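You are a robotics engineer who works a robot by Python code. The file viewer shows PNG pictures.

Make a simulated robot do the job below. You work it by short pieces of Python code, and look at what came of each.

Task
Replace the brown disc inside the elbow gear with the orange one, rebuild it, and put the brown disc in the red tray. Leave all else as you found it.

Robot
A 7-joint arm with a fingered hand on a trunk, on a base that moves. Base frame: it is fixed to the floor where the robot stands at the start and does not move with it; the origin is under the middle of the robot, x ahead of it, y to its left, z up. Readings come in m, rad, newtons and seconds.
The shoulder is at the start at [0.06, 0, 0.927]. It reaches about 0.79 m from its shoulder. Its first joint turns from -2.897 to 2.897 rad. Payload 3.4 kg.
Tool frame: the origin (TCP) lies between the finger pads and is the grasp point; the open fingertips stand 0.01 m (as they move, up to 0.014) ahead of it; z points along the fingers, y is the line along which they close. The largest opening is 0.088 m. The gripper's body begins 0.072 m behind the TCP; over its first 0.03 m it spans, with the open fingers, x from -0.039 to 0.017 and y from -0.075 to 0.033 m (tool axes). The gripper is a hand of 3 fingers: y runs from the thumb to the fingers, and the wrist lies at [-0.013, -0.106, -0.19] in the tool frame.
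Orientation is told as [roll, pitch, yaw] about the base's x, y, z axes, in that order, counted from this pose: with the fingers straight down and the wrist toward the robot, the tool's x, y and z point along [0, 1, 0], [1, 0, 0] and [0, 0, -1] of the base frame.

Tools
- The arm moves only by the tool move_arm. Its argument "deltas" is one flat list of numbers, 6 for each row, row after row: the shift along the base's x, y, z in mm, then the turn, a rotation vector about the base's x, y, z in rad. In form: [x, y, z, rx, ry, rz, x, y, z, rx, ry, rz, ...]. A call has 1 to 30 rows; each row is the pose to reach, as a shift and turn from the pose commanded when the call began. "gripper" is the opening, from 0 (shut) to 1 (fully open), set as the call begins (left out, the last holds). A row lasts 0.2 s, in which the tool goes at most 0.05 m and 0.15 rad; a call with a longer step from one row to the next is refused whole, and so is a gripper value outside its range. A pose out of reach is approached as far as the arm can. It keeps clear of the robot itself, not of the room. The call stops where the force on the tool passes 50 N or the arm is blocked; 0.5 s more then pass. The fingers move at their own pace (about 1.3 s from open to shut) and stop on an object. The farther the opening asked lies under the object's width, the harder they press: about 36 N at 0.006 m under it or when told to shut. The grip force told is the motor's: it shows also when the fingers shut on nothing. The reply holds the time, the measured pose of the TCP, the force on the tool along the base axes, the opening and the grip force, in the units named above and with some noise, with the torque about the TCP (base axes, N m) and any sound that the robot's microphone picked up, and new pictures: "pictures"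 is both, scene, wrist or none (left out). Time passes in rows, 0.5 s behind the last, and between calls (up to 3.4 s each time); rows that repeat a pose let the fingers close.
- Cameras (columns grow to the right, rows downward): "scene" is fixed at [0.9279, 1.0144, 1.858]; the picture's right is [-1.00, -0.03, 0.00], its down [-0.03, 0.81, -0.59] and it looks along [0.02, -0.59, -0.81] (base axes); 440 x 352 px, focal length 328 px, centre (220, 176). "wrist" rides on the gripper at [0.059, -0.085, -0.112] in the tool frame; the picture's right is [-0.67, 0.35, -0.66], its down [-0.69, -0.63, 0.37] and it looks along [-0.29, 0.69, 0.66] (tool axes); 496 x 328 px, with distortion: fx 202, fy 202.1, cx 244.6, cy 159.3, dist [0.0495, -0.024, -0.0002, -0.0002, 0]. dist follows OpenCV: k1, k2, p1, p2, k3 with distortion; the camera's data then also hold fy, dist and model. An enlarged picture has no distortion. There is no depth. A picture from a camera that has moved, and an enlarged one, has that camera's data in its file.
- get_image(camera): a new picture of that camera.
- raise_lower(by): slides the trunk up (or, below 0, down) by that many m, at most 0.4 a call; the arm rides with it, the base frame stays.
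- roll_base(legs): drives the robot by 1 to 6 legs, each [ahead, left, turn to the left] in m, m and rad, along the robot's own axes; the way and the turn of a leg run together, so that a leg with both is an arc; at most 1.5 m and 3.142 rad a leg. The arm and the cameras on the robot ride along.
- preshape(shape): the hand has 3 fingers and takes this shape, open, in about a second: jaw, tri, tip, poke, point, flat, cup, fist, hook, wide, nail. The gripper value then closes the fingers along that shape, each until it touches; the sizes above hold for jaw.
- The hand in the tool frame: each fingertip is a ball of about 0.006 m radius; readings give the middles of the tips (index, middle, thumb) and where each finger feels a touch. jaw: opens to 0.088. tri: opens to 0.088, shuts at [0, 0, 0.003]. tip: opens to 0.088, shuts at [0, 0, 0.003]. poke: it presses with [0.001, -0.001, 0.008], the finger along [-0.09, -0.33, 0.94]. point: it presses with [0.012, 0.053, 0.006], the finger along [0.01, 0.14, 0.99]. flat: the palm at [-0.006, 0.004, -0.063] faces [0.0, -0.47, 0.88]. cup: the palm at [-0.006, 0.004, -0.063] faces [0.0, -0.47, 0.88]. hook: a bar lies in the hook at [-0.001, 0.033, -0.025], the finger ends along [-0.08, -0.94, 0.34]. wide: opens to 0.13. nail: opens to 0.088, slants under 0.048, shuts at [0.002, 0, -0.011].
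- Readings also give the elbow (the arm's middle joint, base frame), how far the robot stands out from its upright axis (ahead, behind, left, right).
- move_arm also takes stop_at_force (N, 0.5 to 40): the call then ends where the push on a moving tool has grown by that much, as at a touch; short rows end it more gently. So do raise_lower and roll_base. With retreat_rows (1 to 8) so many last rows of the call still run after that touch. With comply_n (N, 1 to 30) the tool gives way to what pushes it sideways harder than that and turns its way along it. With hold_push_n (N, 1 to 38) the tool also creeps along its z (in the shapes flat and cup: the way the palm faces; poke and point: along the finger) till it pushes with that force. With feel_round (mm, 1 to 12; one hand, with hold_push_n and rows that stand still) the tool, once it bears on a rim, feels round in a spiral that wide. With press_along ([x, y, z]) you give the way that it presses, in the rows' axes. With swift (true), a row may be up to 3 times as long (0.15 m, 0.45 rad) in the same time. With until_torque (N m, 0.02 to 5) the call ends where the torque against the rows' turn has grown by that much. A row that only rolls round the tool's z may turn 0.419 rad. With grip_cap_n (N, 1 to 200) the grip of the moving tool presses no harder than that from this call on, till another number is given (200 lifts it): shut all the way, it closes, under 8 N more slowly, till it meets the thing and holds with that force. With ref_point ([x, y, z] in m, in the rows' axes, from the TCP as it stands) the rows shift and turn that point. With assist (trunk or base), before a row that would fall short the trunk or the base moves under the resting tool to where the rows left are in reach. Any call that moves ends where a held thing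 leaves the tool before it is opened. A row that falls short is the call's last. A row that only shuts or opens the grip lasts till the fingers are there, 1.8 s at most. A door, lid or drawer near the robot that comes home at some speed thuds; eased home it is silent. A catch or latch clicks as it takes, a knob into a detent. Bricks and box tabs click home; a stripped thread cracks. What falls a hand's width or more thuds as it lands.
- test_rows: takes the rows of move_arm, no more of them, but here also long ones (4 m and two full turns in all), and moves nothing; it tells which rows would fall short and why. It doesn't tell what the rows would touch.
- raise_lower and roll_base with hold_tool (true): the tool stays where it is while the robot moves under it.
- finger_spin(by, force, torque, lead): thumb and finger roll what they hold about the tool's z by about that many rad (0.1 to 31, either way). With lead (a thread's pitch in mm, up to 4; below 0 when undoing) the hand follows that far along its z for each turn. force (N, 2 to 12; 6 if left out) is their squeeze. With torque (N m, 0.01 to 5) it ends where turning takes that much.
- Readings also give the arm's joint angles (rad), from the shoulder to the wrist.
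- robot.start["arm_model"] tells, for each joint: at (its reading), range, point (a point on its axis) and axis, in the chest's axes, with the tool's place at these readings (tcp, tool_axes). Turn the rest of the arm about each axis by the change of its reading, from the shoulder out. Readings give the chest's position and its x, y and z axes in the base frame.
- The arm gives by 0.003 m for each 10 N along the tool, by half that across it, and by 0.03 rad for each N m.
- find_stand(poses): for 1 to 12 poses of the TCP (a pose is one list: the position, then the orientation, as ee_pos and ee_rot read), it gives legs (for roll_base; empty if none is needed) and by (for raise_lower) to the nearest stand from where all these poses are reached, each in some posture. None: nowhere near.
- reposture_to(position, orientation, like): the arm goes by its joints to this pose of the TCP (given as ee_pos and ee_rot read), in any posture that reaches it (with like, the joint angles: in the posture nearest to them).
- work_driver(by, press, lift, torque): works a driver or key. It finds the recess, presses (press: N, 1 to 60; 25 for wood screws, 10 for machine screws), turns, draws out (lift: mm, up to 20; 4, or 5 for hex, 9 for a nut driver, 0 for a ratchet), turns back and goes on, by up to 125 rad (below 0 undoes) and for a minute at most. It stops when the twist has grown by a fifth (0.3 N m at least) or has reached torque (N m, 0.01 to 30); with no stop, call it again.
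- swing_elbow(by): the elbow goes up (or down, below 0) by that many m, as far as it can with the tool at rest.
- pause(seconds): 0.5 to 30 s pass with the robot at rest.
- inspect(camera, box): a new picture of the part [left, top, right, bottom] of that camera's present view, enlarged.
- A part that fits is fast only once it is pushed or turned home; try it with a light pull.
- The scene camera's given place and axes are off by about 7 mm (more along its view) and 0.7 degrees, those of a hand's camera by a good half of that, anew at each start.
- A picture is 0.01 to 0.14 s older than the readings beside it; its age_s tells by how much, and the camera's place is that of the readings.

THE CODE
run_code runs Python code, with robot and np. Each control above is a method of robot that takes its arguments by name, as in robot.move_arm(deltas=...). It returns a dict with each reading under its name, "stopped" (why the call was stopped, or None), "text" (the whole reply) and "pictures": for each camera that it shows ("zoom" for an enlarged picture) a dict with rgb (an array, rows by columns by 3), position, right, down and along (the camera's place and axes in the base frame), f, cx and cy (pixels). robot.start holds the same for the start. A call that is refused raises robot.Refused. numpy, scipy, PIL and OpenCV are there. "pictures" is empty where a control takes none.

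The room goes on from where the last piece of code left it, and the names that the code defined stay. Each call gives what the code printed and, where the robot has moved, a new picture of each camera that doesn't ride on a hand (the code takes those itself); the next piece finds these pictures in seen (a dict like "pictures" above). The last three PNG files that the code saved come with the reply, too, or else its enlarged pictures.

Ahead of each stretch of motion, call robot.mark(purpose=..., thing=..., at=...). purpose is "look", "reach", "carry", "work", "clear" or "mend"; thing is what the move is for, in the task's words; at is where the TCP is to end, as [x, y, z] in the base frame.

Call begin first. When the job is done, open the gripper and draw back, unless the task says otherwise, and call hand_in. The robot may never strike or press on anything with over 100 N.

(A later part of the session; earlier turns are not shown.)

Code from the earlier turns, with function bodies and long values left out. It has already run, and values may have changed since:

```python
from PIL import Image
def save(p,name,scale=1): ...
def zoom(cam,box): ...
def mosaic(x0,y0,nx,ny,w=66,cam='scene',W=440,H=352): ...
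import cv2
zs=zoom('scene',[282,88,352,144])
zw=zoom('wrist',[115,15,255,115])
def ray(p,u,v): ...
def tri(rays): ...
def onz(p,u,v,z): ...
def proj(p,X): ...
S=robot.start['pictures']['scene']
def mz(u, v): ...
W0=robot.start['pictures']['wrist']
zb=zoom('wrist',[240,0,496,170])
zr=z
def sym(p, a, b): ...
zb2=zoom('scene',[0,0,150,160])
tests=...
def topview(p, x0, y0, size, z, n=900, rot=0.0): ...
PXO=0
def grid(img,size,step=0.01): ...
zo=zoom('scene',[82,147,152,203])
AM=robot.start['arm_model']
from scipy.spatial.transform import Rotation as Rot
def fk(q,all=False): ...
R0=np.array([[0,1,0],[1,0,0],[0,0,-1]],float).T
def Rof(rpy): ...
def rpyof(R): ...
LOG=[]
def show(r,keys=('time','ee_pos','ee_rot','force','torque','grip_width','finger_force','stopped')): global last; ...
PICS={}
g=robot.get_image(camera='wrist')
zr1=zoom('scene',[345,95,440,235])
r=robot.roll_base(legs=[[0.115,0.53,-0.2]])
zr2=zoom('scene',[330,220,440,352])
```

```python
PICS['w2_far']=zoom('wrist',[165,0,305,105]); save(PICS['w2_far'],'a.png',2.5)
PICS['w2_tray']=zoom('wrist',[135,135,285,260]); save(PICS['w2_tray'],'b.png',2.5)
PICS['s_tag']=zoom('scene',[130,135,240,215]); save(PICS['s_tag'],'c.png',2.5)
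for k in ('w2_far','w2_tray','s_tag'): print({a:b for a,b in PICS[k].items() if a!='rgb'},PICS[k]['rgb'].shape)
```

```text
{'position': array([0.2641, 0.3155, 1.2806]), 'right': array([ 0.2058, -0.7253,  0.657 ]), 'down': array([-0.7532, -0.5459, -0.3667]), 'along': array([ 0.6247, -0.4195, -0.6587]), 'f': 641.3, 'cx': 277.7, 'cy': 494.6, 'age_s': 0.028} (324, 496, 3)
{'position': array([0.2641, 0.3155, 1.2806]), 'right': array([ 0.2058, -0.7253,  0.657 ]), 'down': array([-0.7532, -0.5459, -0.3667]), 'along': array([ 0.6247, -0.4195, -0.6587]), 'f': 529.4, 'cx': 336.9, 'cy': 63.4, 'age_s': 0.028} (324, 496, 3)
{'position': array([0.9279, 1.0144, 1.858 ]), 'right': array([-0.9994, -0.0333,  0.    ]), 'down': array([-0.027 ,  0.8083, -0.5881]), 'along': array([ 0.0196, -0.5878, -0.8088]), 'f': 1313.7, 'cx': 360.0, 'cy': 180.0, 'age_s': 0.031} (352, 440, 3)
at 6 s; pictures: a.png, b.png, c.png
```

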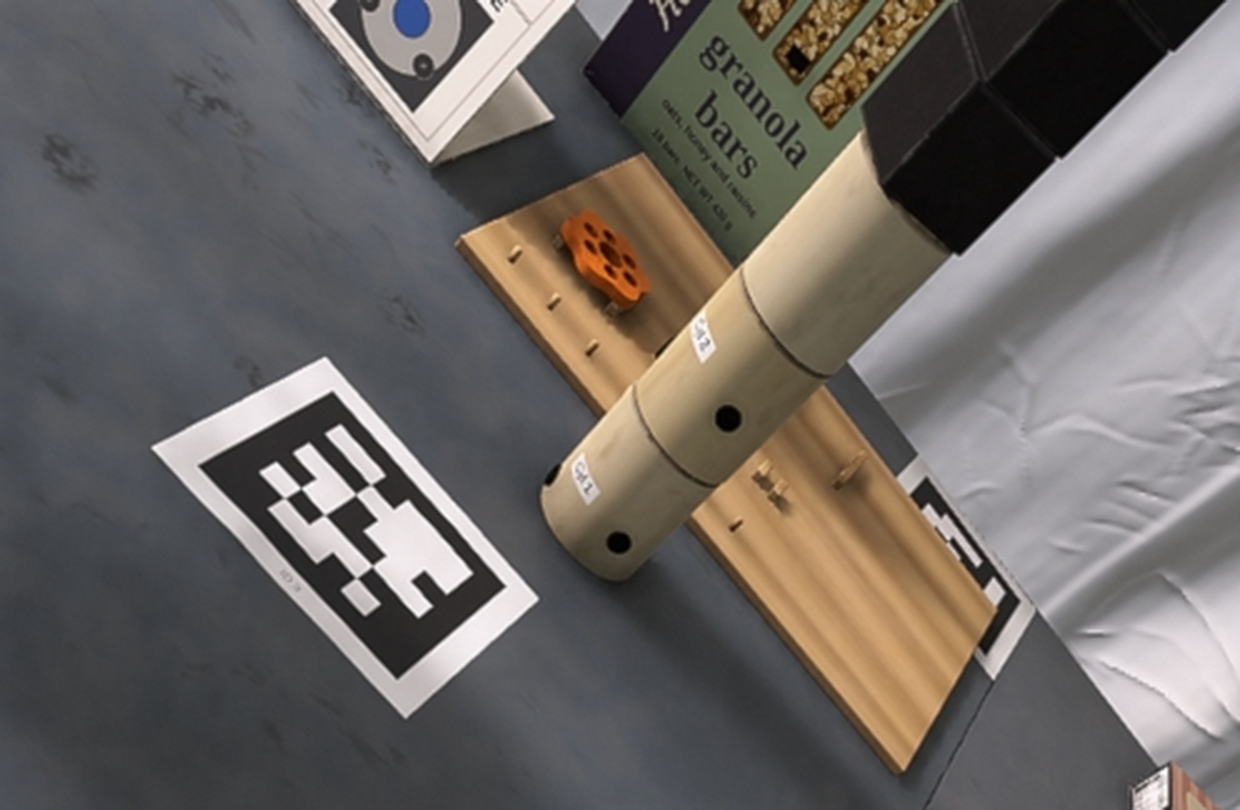

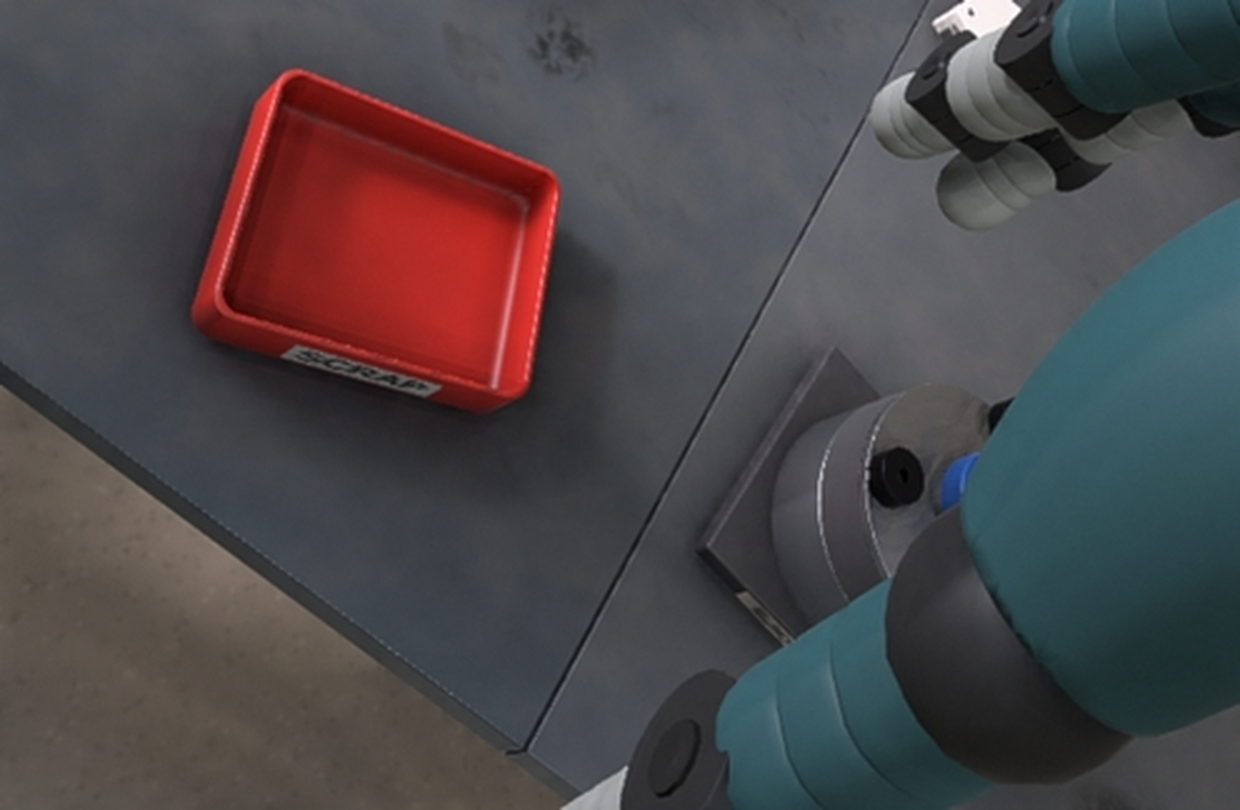

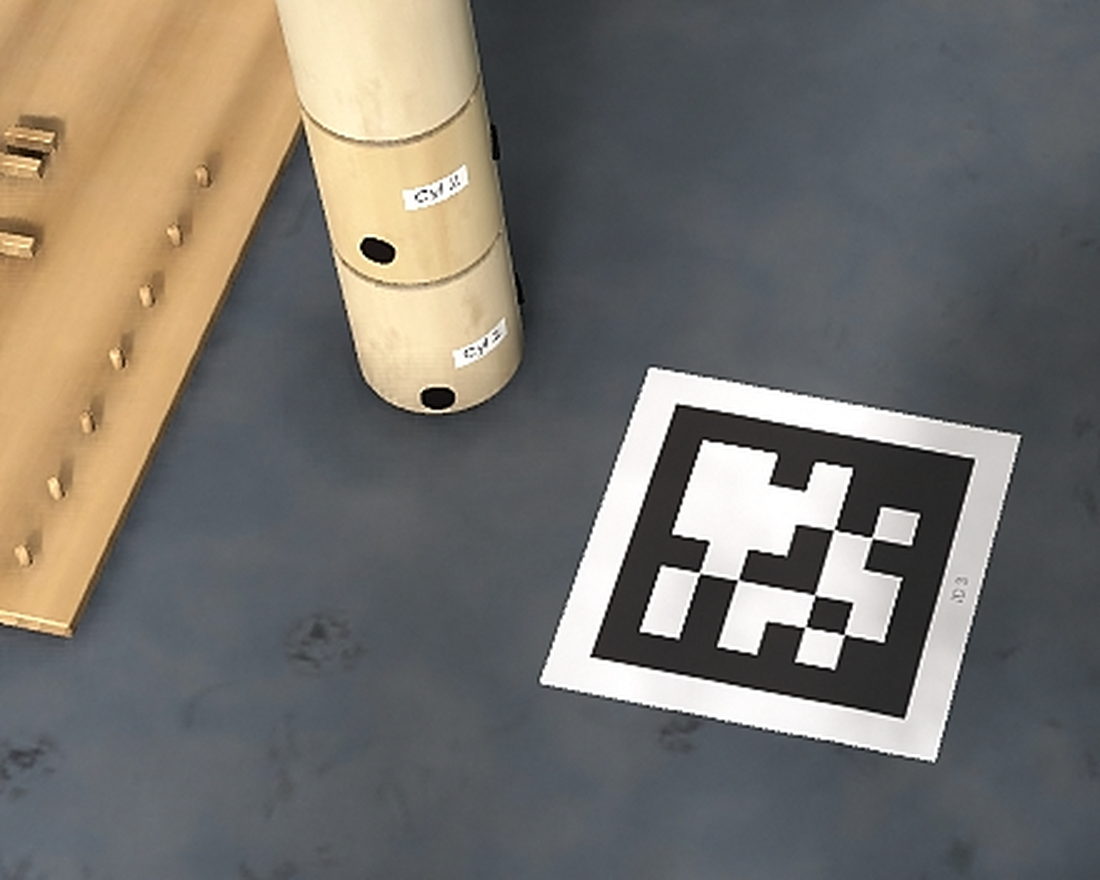

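```python
save(PICS['w1_gear'],'a.png',2.5)
PICS['s_gear']=zs; PICS['s_or']=zo; PICS['s_r0']=zr; PICS['s_r1']=zr1; PICS['s_r2']=zr2; PICS['s0']=S
save(PICS['w1'],'b.png',2.5)
```

```text
at 6 s; pictures: a.png, b.png
```

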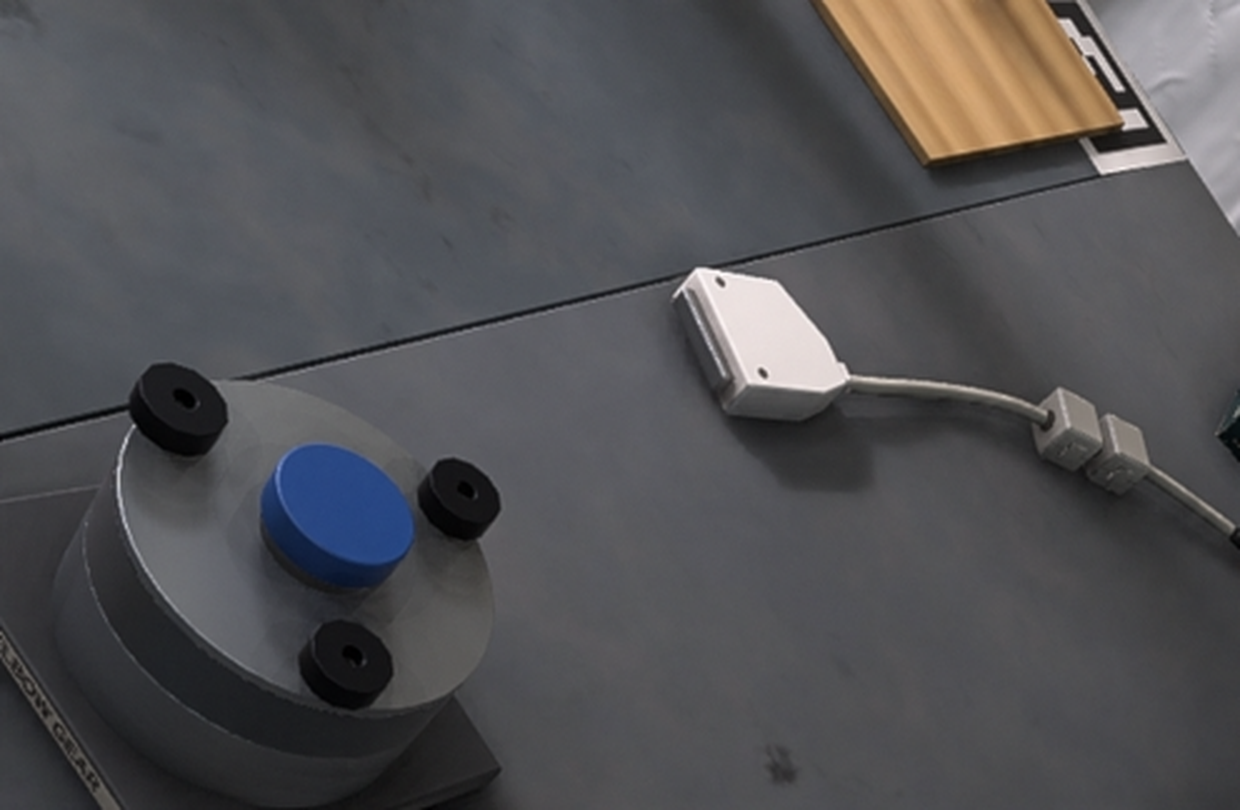

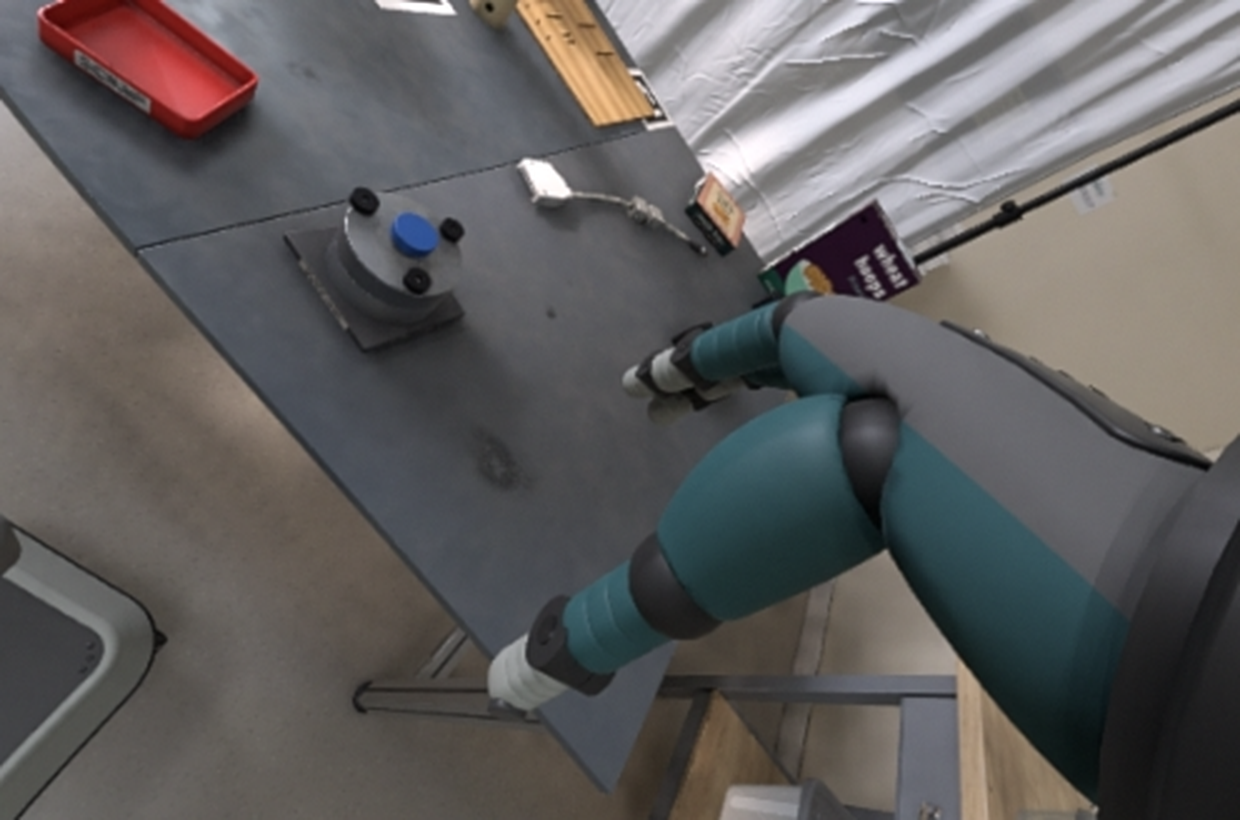

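```python
from scipy.optimize import least_squares
PXO=1
CAL={'w':np.zeros(6),'s':np.zeros(6)}
def corr(p,c):
    M=np.array([p['right'],p['down'],p['along']],float).T
    u_,_,vt=np.linalg.svd(M);M=u_@vt
    q=dict(p); q['position']=np.array(p['position'])+M@c[:3]
    M2=M@Rot.from_rotvec(c[3:]).as_matrix()
    q['right'],q['down'],q['along']=M2.T
    return q
def C(k): return corr(PICS[k],CAL[k[0]])
OBS=[] # pic, name, u, v (picture px), sigma px
def ob(pic,scale,sig=0.6,**pts):
    for n,(u,v) in pts.items(): OBS.append((pic,n,u/scale,v/scale,sig))
ob('s_gear',2.5,nutA=(637,451),nutB=(387,279),nutC=(690,238),plate1=(704,757),plate2=(221,642))
ob('w0_gear',2.5,nutA=(513,128),nutB=(827,292),nutC=(720,455),plate1=(187,291),plate3=(837,667),plug1=(1031,168),plug2=(1081,272))
ob('w1_gear',2.5,nutA=(184,398),nutB=(467,489),nutC=(353,655),plate3=(499,768),plug1=(719,281),plug2=(762,372),bFR=(1123,123),bNR=(928,161))
ob('w0_far',2.5,bFR=(197,139),bNR=(94,139))
ob('w2_tray',2.5,nutA=(903,473),plate1=(707,546),plate2=(834,347),seam=(527,749),plug1=(970,12))
ob('w2_far',2.5,tag1=(333,391),tag2=(505,587),tag3=(397,678),tag4=(199,466),bFR=(996,610),bNR=(903,767),bNL=(461,237),orange=(611,253),sheet=(431,162))
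ob('s_tag',2.5,tag1=(590,656),tag2=(677,404),tag3=(975,459),tag4=(905,718),bNL=(71,625))
ob('s_or',2.5,orange=(530,444),bNL=(866,735),sheet=(665,866))
ob('w1',2.5,0.5,seam=(139,249),corner=(611,790))
ob('w0',2,0.5,seam=(119,99))
ob('s0',3,0.5,seam=(1054,437),corner=(1056,168))
ob('s0',1,0.3,bFR=mz(388,110))
ob('s_r0',3,0.6,plug1=(44,218),plug2=(77,177))
# robot-fixed points: name -> per-picture robot pose (x,y,heading,lift)
RP={'s_r0':(0,0,0,0),'s_r1':(0,0,0,0.15),'s_r2':(0.1652,0.5147,-0.2017,0.15)}
ob('s_r0',3,0.7,R_c1=(1094,550),R_c2=(1110,524),R_c3=(1150,557),B_f1=(1165,833),B_f2=(1082,598),B_s1=(1237,856),B_s2=(1222,858))
ob('s_r1',3,0.7,R_c1=(1171,423),R_c2=(1197,387),R_c3=(1270,430),B_f1=(1131,937),B_f2=(1030,650),B_s1=(1218,964),B_s2=(1200,967))
ob('s_r2',3,0.7,R_c1=(1046,379),R_c2=(1080,354),R_c3=(1165,440),B_f1=(1066,815),B_f2=(1027,393),B_s1=(1176,874),B_s2=(1151,874))
TABLEPTS=['tag1','tag2','tag3','tag4','seam','corner']
PTS={}
def world(n,X,pic):
    if n[:2] in ('R_','B_'):
        x,y,h,l=RP[pic]
        return np.array([x,y,l if n[0]=='R' else 0])+Rot.from_euler('z',h).apply(X)
    return X
def BA(verbose=True):
    names=sorted({o[1] for o in OBS}); pics=sorted({o[0] for o in OBS if o[0][0]=='w'})
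    grp=sorted({p.split('_')[0] for p in pics})
    x0=[]
    for n in names:
        if n in PTS: x0.append(PTS[n])
        elif n[:2]=='R_': x0.append([0.14,0.13,0.7])
        elif n[:2]=='B_': x0.append([-0.1,0.1,0.28])
        else: x0.append(tri([ray(C(o[0]),o[2],o[3]) for o in OBS if o[1]==n])[0])
    x0=np.r_[CAL['w'],CAL['s'],0.775,np.zeros(6*len(grp)),np.ravel(x0)]
    ng=13+6*len(grp)
    def res(x):
        P={n:x[ng+3*i:ng+3*i+3] for i,n in enumerate(names)}
        cam={}
        out=[]
        for pic,n,u,v,s in OBS:
            if pic not in cam:
                if pic[0]=='w':
                    g=grp.index(pic.split('_')[0]); cam[pic]=corr(PICS[pic],x[:6]+x[13+6*g:19+6*g])
                else: cam[pic]=corr(PICS[pic],x[6:12])
            out+=list((proj(cam[pic],world(n,P[n],pic))[0]-[u,v])/s)
        out+=list(x[:3]/0.003)+list(x[3:6]/0.006)+list(x[6:9]/0.008)+list(x[9:12]/0.012)
        out+=list(x[13:ng]/np.tile([.0004]*3+[.001]*3,len(grp)))
        out+=[(P[n][2]-x[12])/0.0005 for n in TABLEPTS if n in P]
        if 'B_f1' in P: out+=[(P['B_f1'][1]+P['B_f2'][1])/0.001]
        return np.array(out)
    s=least_squares(res,x0,loss='soft_l1',x_scale=0.001)
    x=s.x;CAL['w']=x[:6];CAL['s']=x[6:12]
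    cov=np.linalg.pinv(s.jac.T@s.jac);sd=np.sqrt(np.diag(cov))
    for i,n in enumerate(names): PTS[n]=x[ng+3*i:ng+3*i+3]
    rr=res(x)
    if verbose:
        print('w',x[:6],sd[:6]);print('s',x[6:12],sd[6:12]);print('table',x[12],sd[12])
        for i,n in enumerate(names): print(n,PTS[n],sd[ng+3*i:ng+3*i+3])
    for i,o in enumerate(OBS):
        if np.abs(rr[2*i:2*i+2]).max()>2.5: print('res',o[:2],rr[2*i:2*i+2])
    return x[12]
zt=BA()
```

```text
w [ 0.0012  0.0024  0.0014 -0.0051  0.0002  0.0038] [0.003  0.004  0.0033 0.003  0.0031 0.002 ]
s [ 0.0025 -0.001  -0.0108 -0.0083 -0.0056  0.0016] [0.0041 0.0045 0.0041 0.0028 0.0023 0.0019]
table 0.7625871467384842 0.003927619659264323
B_f1 [-0.1073  0.1259  0.2536] [0.0067 0.003  0.0084]
B_f2 [-0.1042 -0.1258  0.2564] [0.0071 0.003  0.0092]
B_s1 [-0.1684  0.142   0.246 ] [0.0073 0.0042 0.009 ]
B_s2 [-0.1536  0.1458  0.2477] [0.0072 0.0041 0.0089]
R_c1 [0.1715 0.1601 0.717 ] [0.0049 0.0038 0.0061]
R_c2 [0.1725 0.161  0.7467] [0.0048 0.0037 0.0059]
R_c3 [0.1445 0.1877 0.7455] [0.0049 0.0036 0.0059]
bFR [ 1.4952 -0.1365  0.7672] [0.0037 0.004  0.005 ]
bNL [1.284  0.3329 0.7699] [0.0033 0.003  0.0043]
bNR [ 1.2072 -0.0766  0.766 ] [0.0054 0.0036 0.0053]
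corner [ 0.2507 -0.6204  0.7625] [0.0036 0.0047 0.004 ]
nutA [ 0.5247 -0.0276  0.8599] [0.0031 0.0031 0.0037]
nutB [ 0.5852 -0.0945  0.8599] [0.0031 0.0031 0.0038]
nutC [ 0.4973 -0.1139  0.8599] [0.0032 0.0031 0.0037]
orange [1.3814 0.2583 0.7871] [0.0033 0.0032 0.0044]
plate1 [0.4903 0.0078 0.7762] [0.0032 0.0031 0.0038]
plate2 [ 0.6221 -0.0351  0.774 ] [0.0031 0.0033 0.004 ]
plate3 [ 0.5795 -0.1653  0.7764] [0.005  0.0033 0.0052]
plug1 [ 0.9025 -0.0698  0.7862] [0.003  0.0033 0.0042]
plug2 [ 0.8782 -0.1154  0.7856] [0.0031 0.0033 0.0042]
seam [0.3855 0.0547 0.7626] [0.0034 0.0032 0.0039]
sheet [1.3277 0.3715 0.7676] [0.0033 0.003  0.0043]
tag1 [1.0782 0.3354 0.7625] [0.0032 0.0029 0.004 ]
tag2 [1.0529 0.2104 0.7624] [0.0031 0.0031 0.004 ]
tag3 [0.9282 0.235  0.7627] [0.0031 0.003  0.004 ]
tag4 [0.9528 0.3598 0.7627] [0.0031 0.0028 0.0039]
res ('s_r0', 'R_c3') [5.8814 0.6417]
at 6 s; pictures: none, as the robot has not moved
```

```python
OBS[:]=[o for o in OBS if not (o[0]=='s_r0' and o[1]=='R_c3')]
p=C('s_r1')
def ony(p,u,v,y):
    o,d=ray(p,u,v); return o+d*(y-o[1])/d[1]
def onx(p,u,v,x):
    o,d=ray(p,u,v); return o+d*(x-o[0])/d[0]
for nm,a,b in [('lower screws',(1039,106),(1171,423)),('upper screws',(1060,68),(1197,387))]:
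    print(nm,sym(p,a,b))
print('c3',ony(p,1270/3,430/3,0.18),ony(p,1241/3,464/3,0.18),'bottom sil',[ony(p,1250/3,483/3,y) for y in (0.165,0.175,0.185)])
print('col front foot',onz(p,1083/3,722/3,0.257),onz(p,1127/3,846/3,0.257),'plate',onz(p,1131/3,937/3,0.257))
p2=C('s_r2')
def torobot(X,x=0.1652,y=0.5147,h=-0.2017): return Rot.from_euler('z',-h).apply(X-[x,y,0])
print('col front foot2',torobot(onz(p2,1083/3,700/3,0.257)),torobot(onz(p2,1063/3,512/3,0.257)))
TH=-0.198
def dt(X): X=np.asarray(X); return np.array([X[0]*np.cos(TH)+X[1]*np.sin(TH),-X[0]*np.sin(TH)+X[1]*np.cos(TH),X[2]])
def xy(d,t,z): return np.array([d*np.cos(TH)-t*np.sin(TH),d*np.sin(TH)+t*np.cos(TH),z])
print('basket foot',dt(onz(C('w2'),175/2.5,2/2.5,zt)))
for h in (0.1,0.15,0.2,0.25,0.3): print(h,dt(onz(C('s0'),781/3,716/3,zt+h)),dt(onz(C('s0'),915/3,890/3,zt+h)))
for q in [(304,158),(330,154),(341,177),(314,183)]: print('tray',dt(onz(C('s0'),*q,zt+0.03)))
for q in [(604,5),(598,1050)]: print('edge',dt(onz(p2,q[0]/3,q[1]/3,zt)))
print('edge w2',dt(onz(C('w2'),0,268/2.5,zt)),dt(onz(C('w2_tray'),0,359/2.5,zt)),dt(PTS['seam']),dt(PTS['corner']))
print('orange',dt(PTS['orange']),'sheet',dt(PTS['sheet']),'tower',dt(onz(C('s_tag'),441/2.5,352/2.5,zt)))
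z=zoom('wrist',[20,0,130,60]); save(z,'a.png',2)
```

```text
lower screws (np.float64(0.0018370539955896437), array([ 0.1409, -0.1232,  0.826 ]), array([0.1405, 0.125 , 0.826 ]))
upper screws (np.float64(0.0018492004498101844), array([ 0.1418, -0.1233,  0.856 ]), array([0.1414, 0.1251, 0.856 ]))
c3 [0.1371 0.18   0.8863] [0.1377 0.18   0.8587] bottom sil [array([0.111 , 0.165 , 0.8251]), array([0.1205, 0.175 , 0.8373]), array([0.13  , 0.185 , 0.8494])]
col front foot [-0.1256 -0.0591  0.257 ] [-0.1256  0.051   0.257 ] plate [-0.105   0.1279  0.257 ]
col front foot2 [-0.1205  0.0592  0.257 ] [-0.1188 -0.0528  0.257 ]
basket foot [0.6897 0.799  0.7626]
0.1 [0.6891 0.7022 0.8626] [0.5297 0.8564 0.8626]
0.15 [0.6899 0.7261 0.9126] [0.5385 0.8726 0.9126]
0.2 [0.6908 0.75   0.9626] [0.5473 0.8888 0.9626]
0.25 [0.6917 0.7738 1.0126] [0.5561 0.905  1.0126]
0.3 [0.6925 0.7977 1.0626] [0.5649 0.9212 1.0626]
tray [0.5693 0.2664 0.7926]
tray [0.4647 0.2199 0.7926]
tray [0.4169 0.3308 0.7926]
tray [0.5199 0.3848 0.7926]
edge [0.3695 0.5043 0.7626]
edge [0.3686 0.9532 0.7626]
edge w2 [0.3685 0.6185 0.7626] [0.3692 0.3736 0.7626] [0.3672 0.1294 0.7626] [ 0.3679 -0.559   0.7625]
orange [1.3036 0.525  0.7871] sheet [1.2287 0.6255 0.7676] tower [1.0957 0.41   0.7626]
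at 6 s; pictures: a.png
```

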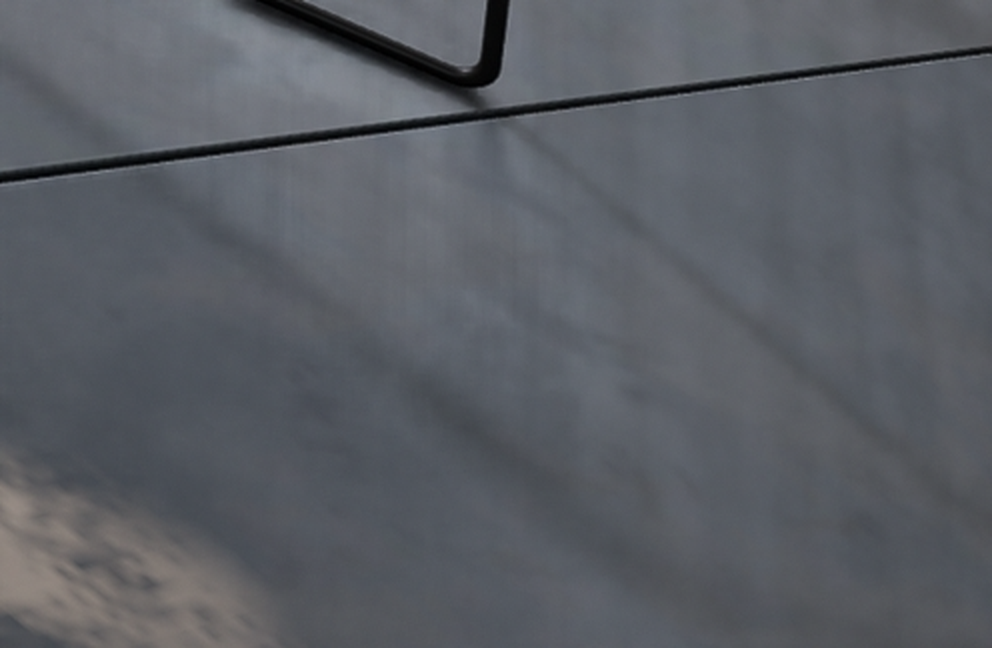

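```python
def rray(pic,u,v,lift=True):
    o,d=ray(C(pic),u/3,v/3); x,y,h,l=RP[pic]
    Rz=Rot.from_euler('z',-h)
    return Rz.apply(o-[x,y,l]),Rz.apply(d)
for nm,obs in {'c1':[('s_r0',1094,550),('s_r1',1171,423),('s_r2',1046,379)],'c2':[('s_r0',1110,524),('s_r1',1197,387),('s_r2',1080,354)]}.items():
    R_=[rray(*o) for o in obs]
    print(nm,tri(R_[:2]),tri(R_[1:]),tri([R_[0],R_[2]]))
print('right screws',onz(C('s_r1'),1039/3,106/3,0.867),onz(C('s_r1'),1060/3,68/3,0.897))
im=np.array(Image.fromarray(PICS['s_r0']['rgb']).resize((1320,1056),Image.LANCZOS))
a=np.linspace(0,2*np.pi,60)
for zz,col in ((0.774,(255,255,0)),(0.735,(255,0,0))):
    for u,v in proj(C('s_r0'),np.c_[0.061+0.085*np.cos(a),0.085*np.sin(a),0*a+zz])*3: cv2.circle(im,(int(u),int(v)),2,col,-1)
Image.fromarray(im[:700,800:]).resize((1040,1400)).save('a.png')
```

```text
c1 (array([0.1676, 0.1572, 0.7129]), [np.float64(0.0008321248274005605), np.float64(0.0008321248274004611)]) (array([0.1715, 0.16  , 0.7169]), [np.float64(0.0002903949172242328), np.float64(0.0002903949172242571)]) (array([0.1712, 0.1609, 0.7178]), [np.float64(0.0011425908094152767), np.float64(0.0011425908094152314)])
c2 (array([0.1678, 0.1555, 0.7403]), [np.float64(0.00013653663802123896), np.float64(0.00013653663802131946)]) (array([0.1725, 0.1608, 0.7463]), [np.float64(0.00015637861410729145), np.float64(0.00015637861410737323)]) (array([0.1736, 0.1623, 0.749 ]), [np.float64(2.7928263216217872e-05), np.float64(2.7928263216313807e-05)])
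right screws [ 0.1717 -0.0782  0.867 ] [ 0.1736 -0.0769  0.897 ]
at 6 s; pictures: a.png
```

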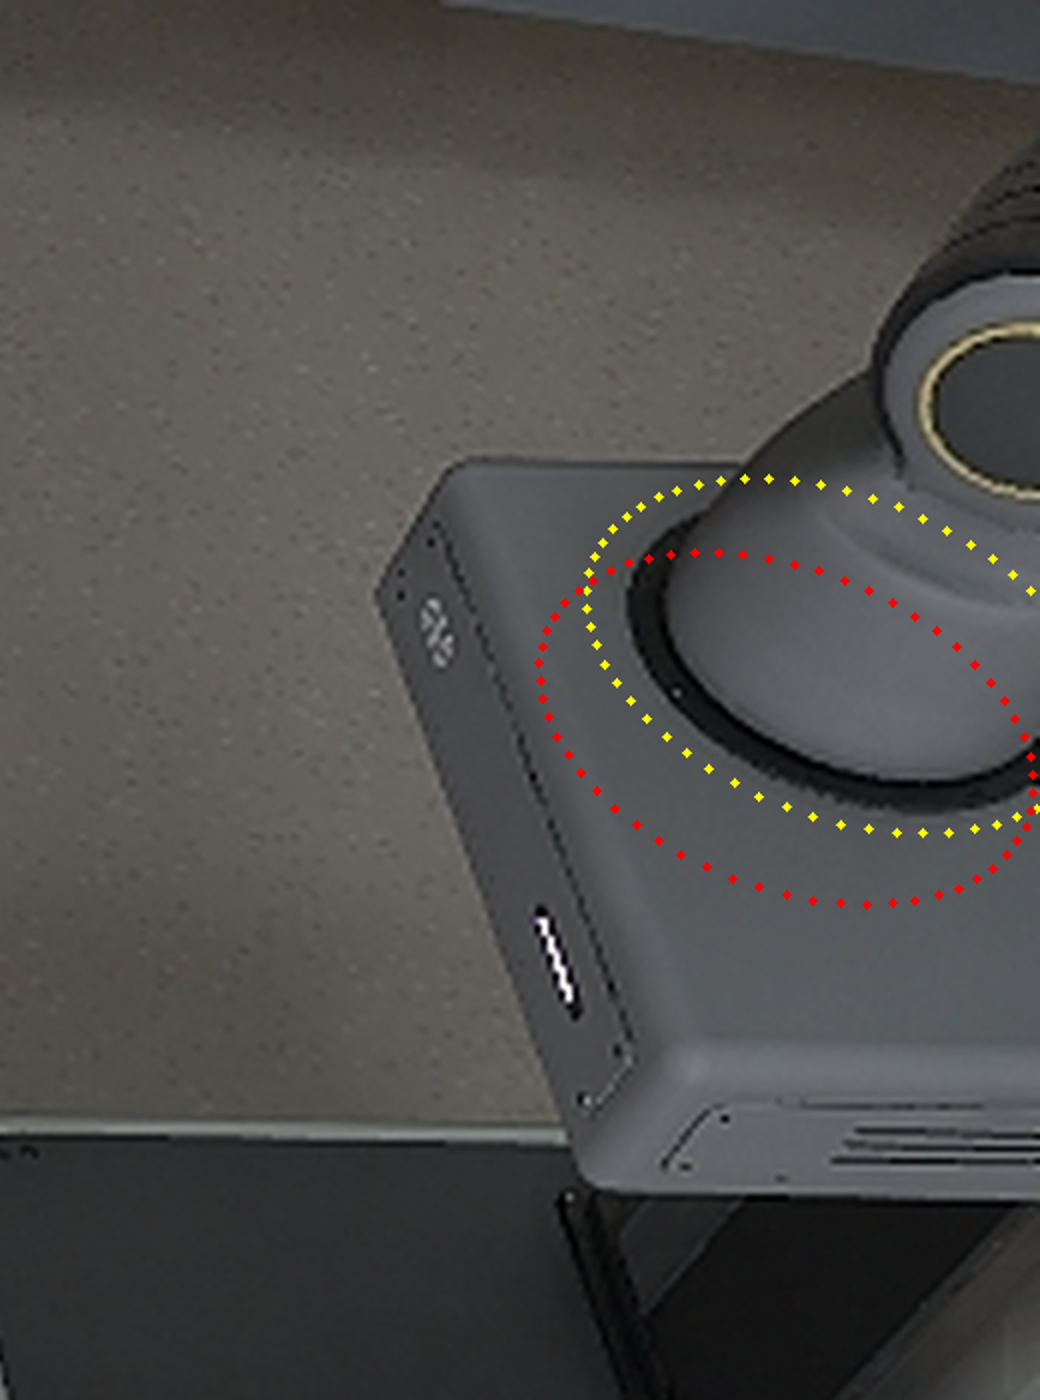

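```python
robot.mark(purpose='reach',thing='orange disc',at=[0.743,0.157,1.167])
r=robot.roll_base(legs=[[0.414,0.003,0.003]]); show(r); print(r['robot x, y, heading'],r['chest position'],dt(r['chest position']),r['chest axes'])
PICS['w3']=robot.get_image(camera='wrist')['pictures']['wrist']; save(PICS['w3'],'a.png',2.5)
z=zoom('scene',[230,150,410,300]); save(z,'b.png',2.5)
```

```text
time: 8.4 | ee_pos: [0.748, 0.1592, 1.168] | ee_rot: [0.0, -0.001, -0.201] | force: [-0.1, 0.0, -0.5] | torque: [0.01, 0.0, 0.01] | grip_width: 0.0874 | finger_force: 0.0 | stopped: None
[0.5736, 0.4368, -0.202] [0.5772, 0.4334, 1.0767] [0.4807 0.5385 1.0767] [[0.98, -0.1989, 0.0008], [0.1989, 0.98, -0.0003], [-0.0007, 0.0005, 1.0]]
at 8 s; pictures: scene, a.png, b.png
```

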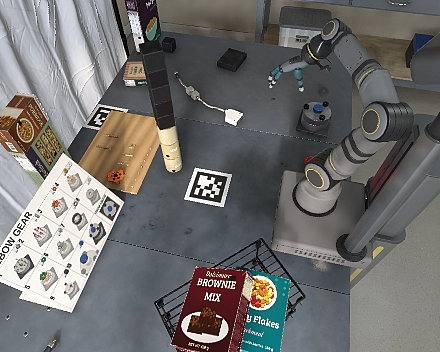

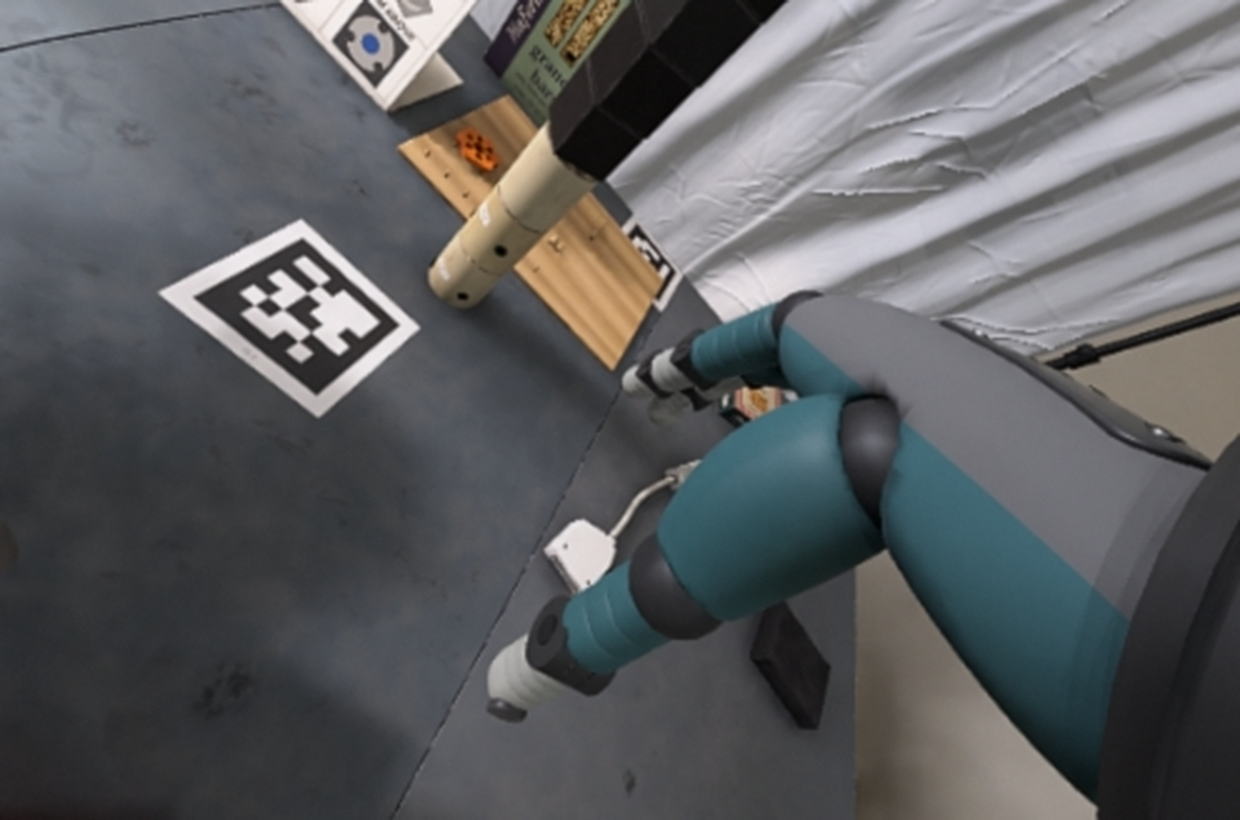

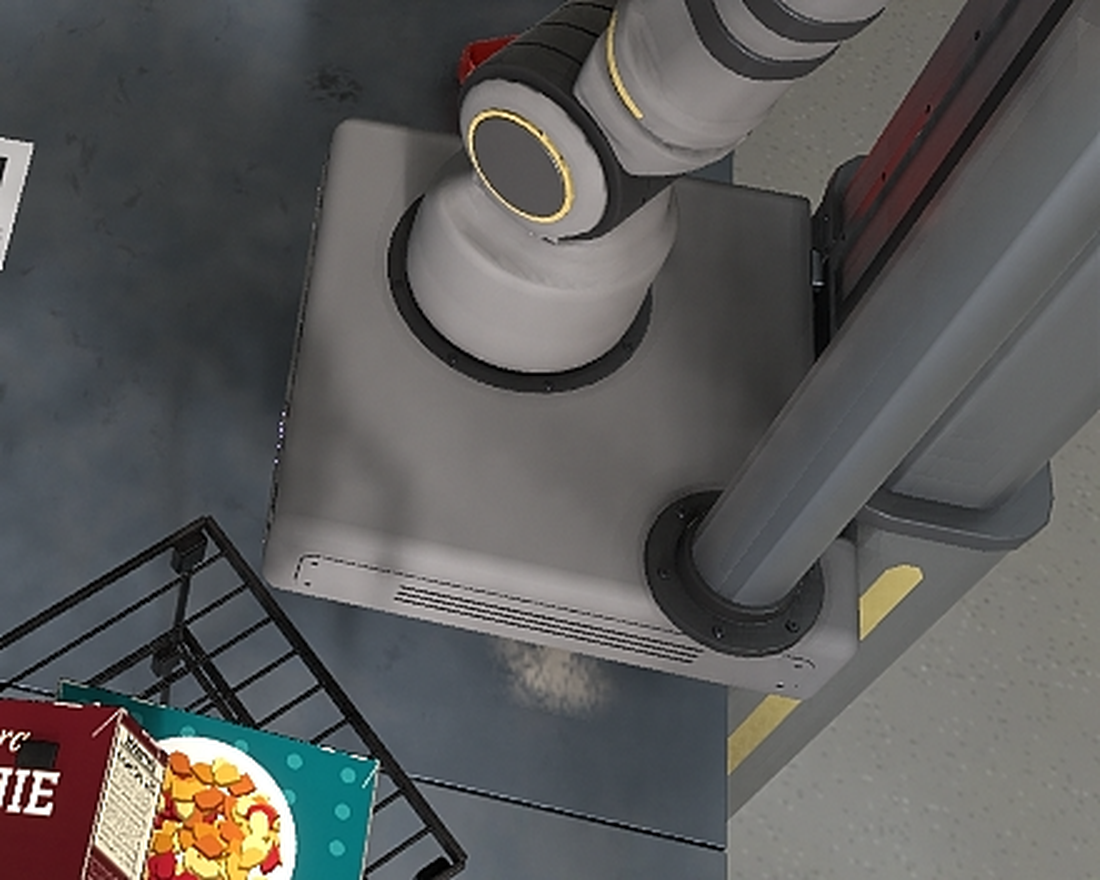

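```python
from scipy.spatial.transform import Slerp
from scipy.interpolate import PchipInterpolator
def meas(r=None):
    r=r or last
    return np.array(r['ee_pos'],float),Rof(r['ee_rot'])
CMD=list(meas())
def path(wps,step=0.04,rstep=0.12,start=None,ease=True,blend=0.0):
    p0,Rs=start or CMD
    P=[np.array(p0)]+[np.array(w[0],float) for w in wps]; RR=[Rs]
    for w in wps: RR.append(RR[-1] if len(w)<2 or w[1] is None else w[1])
    L=[max(np.linalg.norm(P[i+1]-P[i])/step,Rot.from_matrix(RR[i+1]@RR[i].T).magnitude()/rstep,1e-6) for i in range(len(wps))]
    s=np.r_[0,np.cumsum(L)]
    n=max(1,int(np.ceil(s[-1]+(1.0 if ease and s[-1]>2 else 0))))
    if ease and s[-1]>2:
        w=np.ones(n); w[0]=0.55; w[-1]=0.45; u=np.cumsum(w)/w.sum()*s[-1]
    else: u=np.arange(1,n+1)/n*s[-1]
    u=np.minimum(u,s[-1])
    sl=Slerp(s,Rot.from_matrix(np.array(RR)))
    Pn=np.array(P)
    pos=np.stack([np.interp(u,s,Pn[:,k]) for k in range(3)],1)
    return [(pos[i],sl(u[i]).as_matrix()) for i in range(n)]
def deltas(rows,start=None):
    p0,Rs=start or CMD
    out=[]
    for p,R in rows: out+=list((p-p0)*1000)+list(Rot.from_matrix(R@Rs.T).as_rotvec())
    return [float(x) for x in out]
def run(rows,quiet=False,**kw):
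    global CMD
    r=robot.move_arm(deltas=deltas(rows),**kw)
    show(r)
    if r['stopped'] or 'hold_push_n' in kw or 'comply_n' in kw: CMD=list(meas(r))
    else:
        CMD=[rows[-1][0].copy(),rows[-1][1].copy()]
        p,R=meas(r); print('    err mm',(p-CMD[0])*1000,'rot',Rot.from_matrix(R@CMD[1].T).as_rotvec(),'chest z',r['chest position'][2])
    return r
def go(wps,step=0.04,rstep=0.12,hold=0,ease=True,**kw):
    rows=path(wps,step,rstep,ease=ease); rows+= [rows[-1]]*hold
    return run(rows,**kw)
def test(wps,step=0.04,rstep=0.12):
    rows=path(wps,step,rstep)
    r=robot.test_rows(deltas=deltas(rows)); print(len(rows),r['text']); return r
TIP=np.array([0.012,0.052,0.0])   # middle of the pointing fingertip
Rd=Rof([0,-0.33,TH-0.2])
def tipat(X,R=Rd): return X-R@TIP
disc=xy(1.3036,0.525,0.787)
w1=(xy(0.88,0.53,1.03),Rof([0,-0.2,TH-0.1])); w2=(tipat(xy(1.16,0.535,0.90)),Rd)
test([w1,w2])
test([w1,w2,(tipat(disc+[0,0,0.03]),Rd),(tipat(disc),Rd)])
sh=np.array(last['chest position'])+np.array(last['chest axes']).T@np.array([0.0609,-0.0003,0.0003]); print(dt(sh))
WR=np.array([-0.013,-0.106,-0.19])
for pitch in (-0.25,-0.33,-0.4,-0.5):
    R=Rof([0,pitch,TH-0.2]); w=tipat(disc,R)+R@WR; print(pitch,dt(w),np.linalg.norm(w-sh),np.linalg.norm(w-sh+[0,0,0.047]))
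```

```text
16 would fall short: row 8 (row 8: joint 4 at its end (1 is at the shoulder); short by 0.037 m and 0.035 rad; another posture of the arm reaches the last pose; with assist the robot looks for a place from which the rows are in reach)
fingertips at the last pose, as now bent (base frame): [[1.239, 0.291, 0.896], [1.234, 0.278, 0.896], [1.15, 0.323, 0.865]]
21 would fall short: row 8 (row 8: joint 4 at its end (1 is at the shoulder); short by 0.037 m and 0.035 rad; another posture of the arm reaches the last pose; with assist the robot looks for a place from which the rows are in reach)
fingertips at the last pose, as now bent (base frame): [[1.377, 0.253, 0.783], [1.373, 0.24, 0.783], [1.289, 0.285, 0.752]]
[0.5416 0.538  1.077 ]
-0.25 [1.1025 0.5403 0.932 ] 0.5794128895827995 0.5694682087031665
-0.33 [1.0918 0.5424 0.9155] 0.573458694944007 0.5620346215889018
-0.4 [1.0835 0.5441 0.9005] 0.5699986905547764 0.5572337276467417
-0.5 [1.0735 0.5461 0.878 ] 0.5679825889741185 0.5532647012902187
at 8 s; pictures: scene
```

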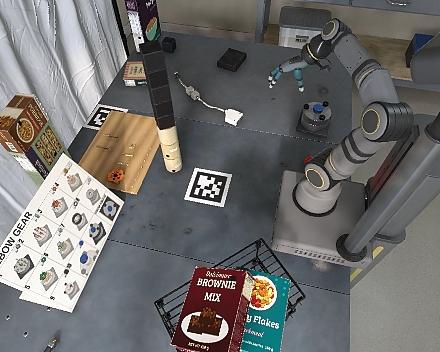

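```python
w1=(xy(0.90,0.42,1.10),Rof([0,-0.12,TH-0.05])); w1b=(xy(0.99,0.53,1.03),Rof([0,-0.25,TH-0.15])); w2=(xy(1.08,0.545,0.975),Rd)
t=test([w1,w1b,w2])
if 'fall short' not in t['text']:
    robot.mark(purpose='reach',thing='orange disc',at=list(w2[0]))
    r=robot.preshape(shape='point'); show(r); print(r['fingertips'])
    r=go([w1,w1b,w2],pictures='wrist'); print(r['joint angles'],dt(r['elbow']),r['fingertips'])
    PICS['w4']=r['pictures']['wrist']; save(PICS['w4'],'a.png',2.5)
    z=zoom('scene',[110,110,290,255]); save(z,'b.png',2.5)
```

```text
14 every row is in reach
fingertips at the last pose, as now bent (base frame): [[1.212, 0.309, 0.988], [1.208, 0.295, 0.988], [1.124, 0.34, 0.957]]
time: 10.0 | ee_pos: [0.7477, 0.1592, 1.168] | ee_rot: [0.0, -0.001, -0.201] | force: [-0.5, 0.0, -0.9] | torque: [0.02, -0.01, -0.01] | grip_width: 0.0 | finger_force: 0.1 | stopped: None
[[0.0114, 0.0536, -0.0006], [-0.0089, -0.0067, -0.0462], [0.0161, 0.0283, -0.0233]]
time: 14.8 | ee_pos: [1.1631, 0.3226, 0.973] | ee_rot: [-0.001, -0.326, -0.396] | force: [0.9, 0.2, -0.4] | torque: [-0.04, -0.01, 0.0] | grip_width: 0.0805 | finger_force: 0.0 | stopped: None
    ["joints allow a turn about the tool's z of: [2.443, -2.443]"]
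    err mm [-3.0052  0.6937 -2.    ] rot [0.0007 0.0041 0.0017] chest z 1.0771
[2.311, -0.541, 2.257, 1.95, -0.497, -0.127, 0.949] [0.6642 0.6337 1.2887] [[0.0109, 0.0521, -0.0004], [-0.0078, -0.0061, -0.0484], [0.0146, 0.0258, -0.0227]]
at 15 s; pictures: scene, a.png, b.png
```

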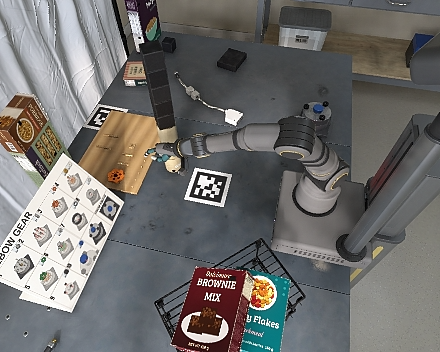

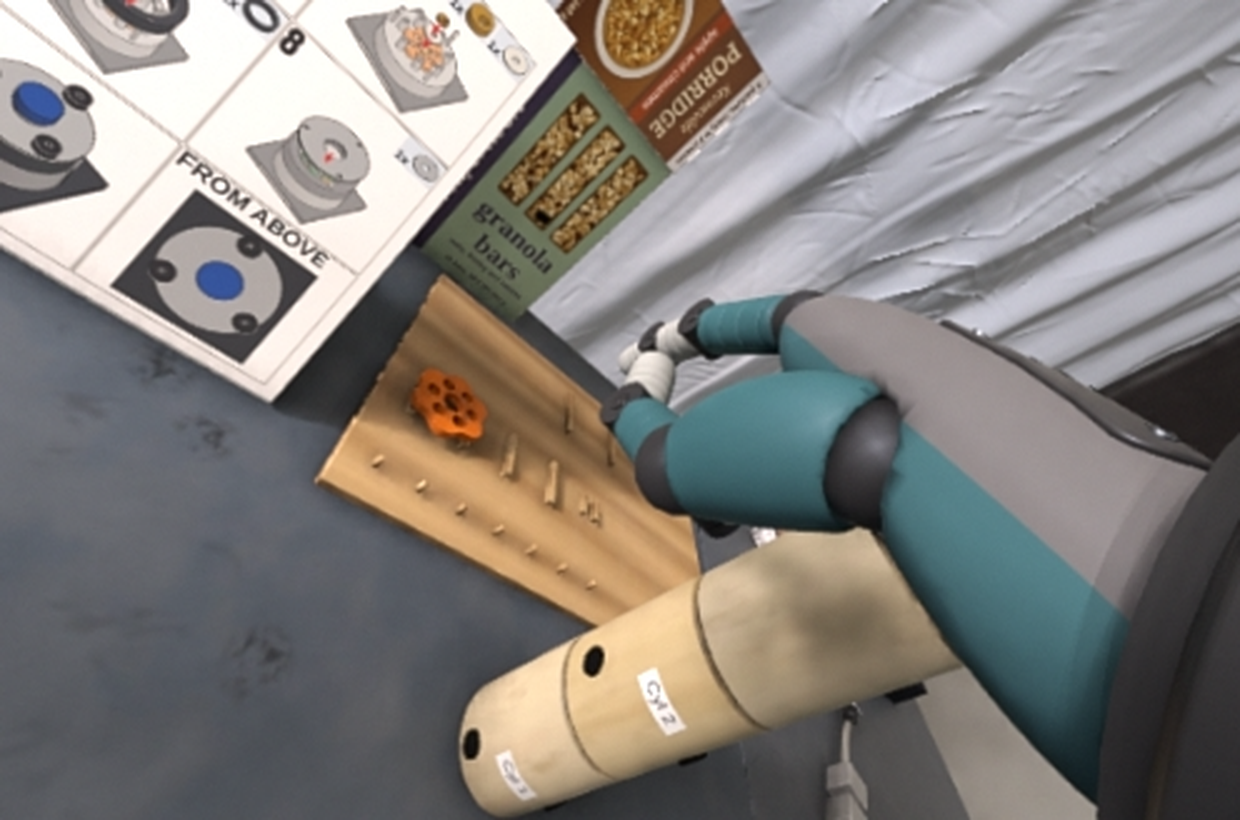

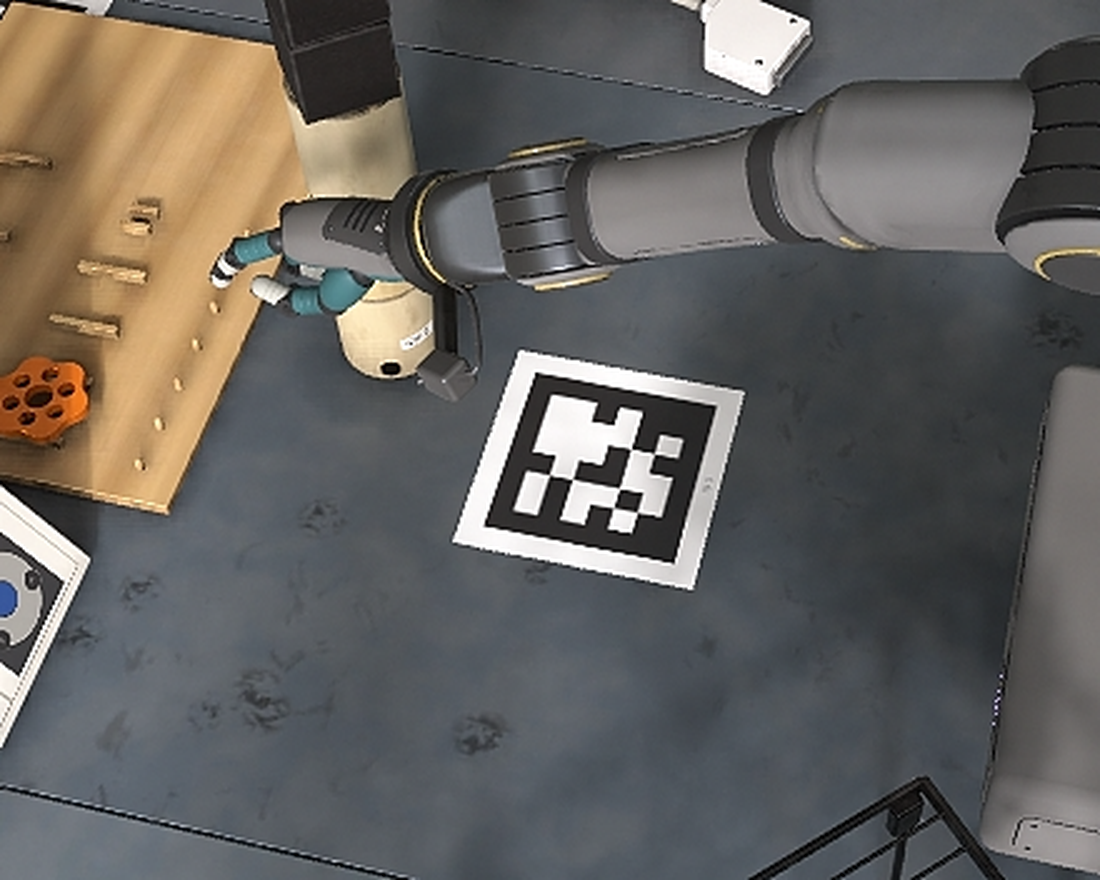

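```python
r=robot.pause(seconds=0.5); show(r); p_,R_=meas(r); print((p_-CMD[0])*1000,r['fingertips'])
PICS['w5']=robot.get_image(camera='wrist')['pictures']['wrist']
PICS['w5_or']=zoom('wrist',[100,105,265,215]); save(PICS['w5_or'],'a.png',2.5)
PICS['s_h5']=zoom('scene',[105,130,180,190]); save(PICS['s_h5'],'b.png',2.5)
PICS['w5_tw']=zoom('wrist',[175,200,365,328]); save(PICS['w5_tw'],'c.png',2.5)
print(proj(C('s_h5'),p_+R_@np.array(r['fingertips'][0]))*2.5, proj(C('w5_or'),p_+R_@np.array(r['fingertips'][0]))*2.5, proj(C('w5_or'),PTS['orange'])*2.5)
```

```text
time: 15.3 | ee_pos: [1.1631, 0.3226, 0.9732] | ee_rot: [-0.001, -0.326, -0.396] | force: [-0.3, -0.4, -0.1] | torque: [0.02, 0.04, 0.01] | grip_width: 0.0805 | finger_force: 0.1 | stopped: None
    ['mean force: [-0.04, -0.11, -0.15]']
[-3.0052  0.6937 -1.8   ] [[0.0109, 0.0521, -0.0004], [-0.0078, -0.0061, -0.0484], [0.0146, 0.0258, -0.0227]]
[[589.6316 368.9374]] [[1120.4996  287.3625]] [[596.1891 408.0265]]
at 15 s; pictures: scene, a.png, b.png, c.png
```

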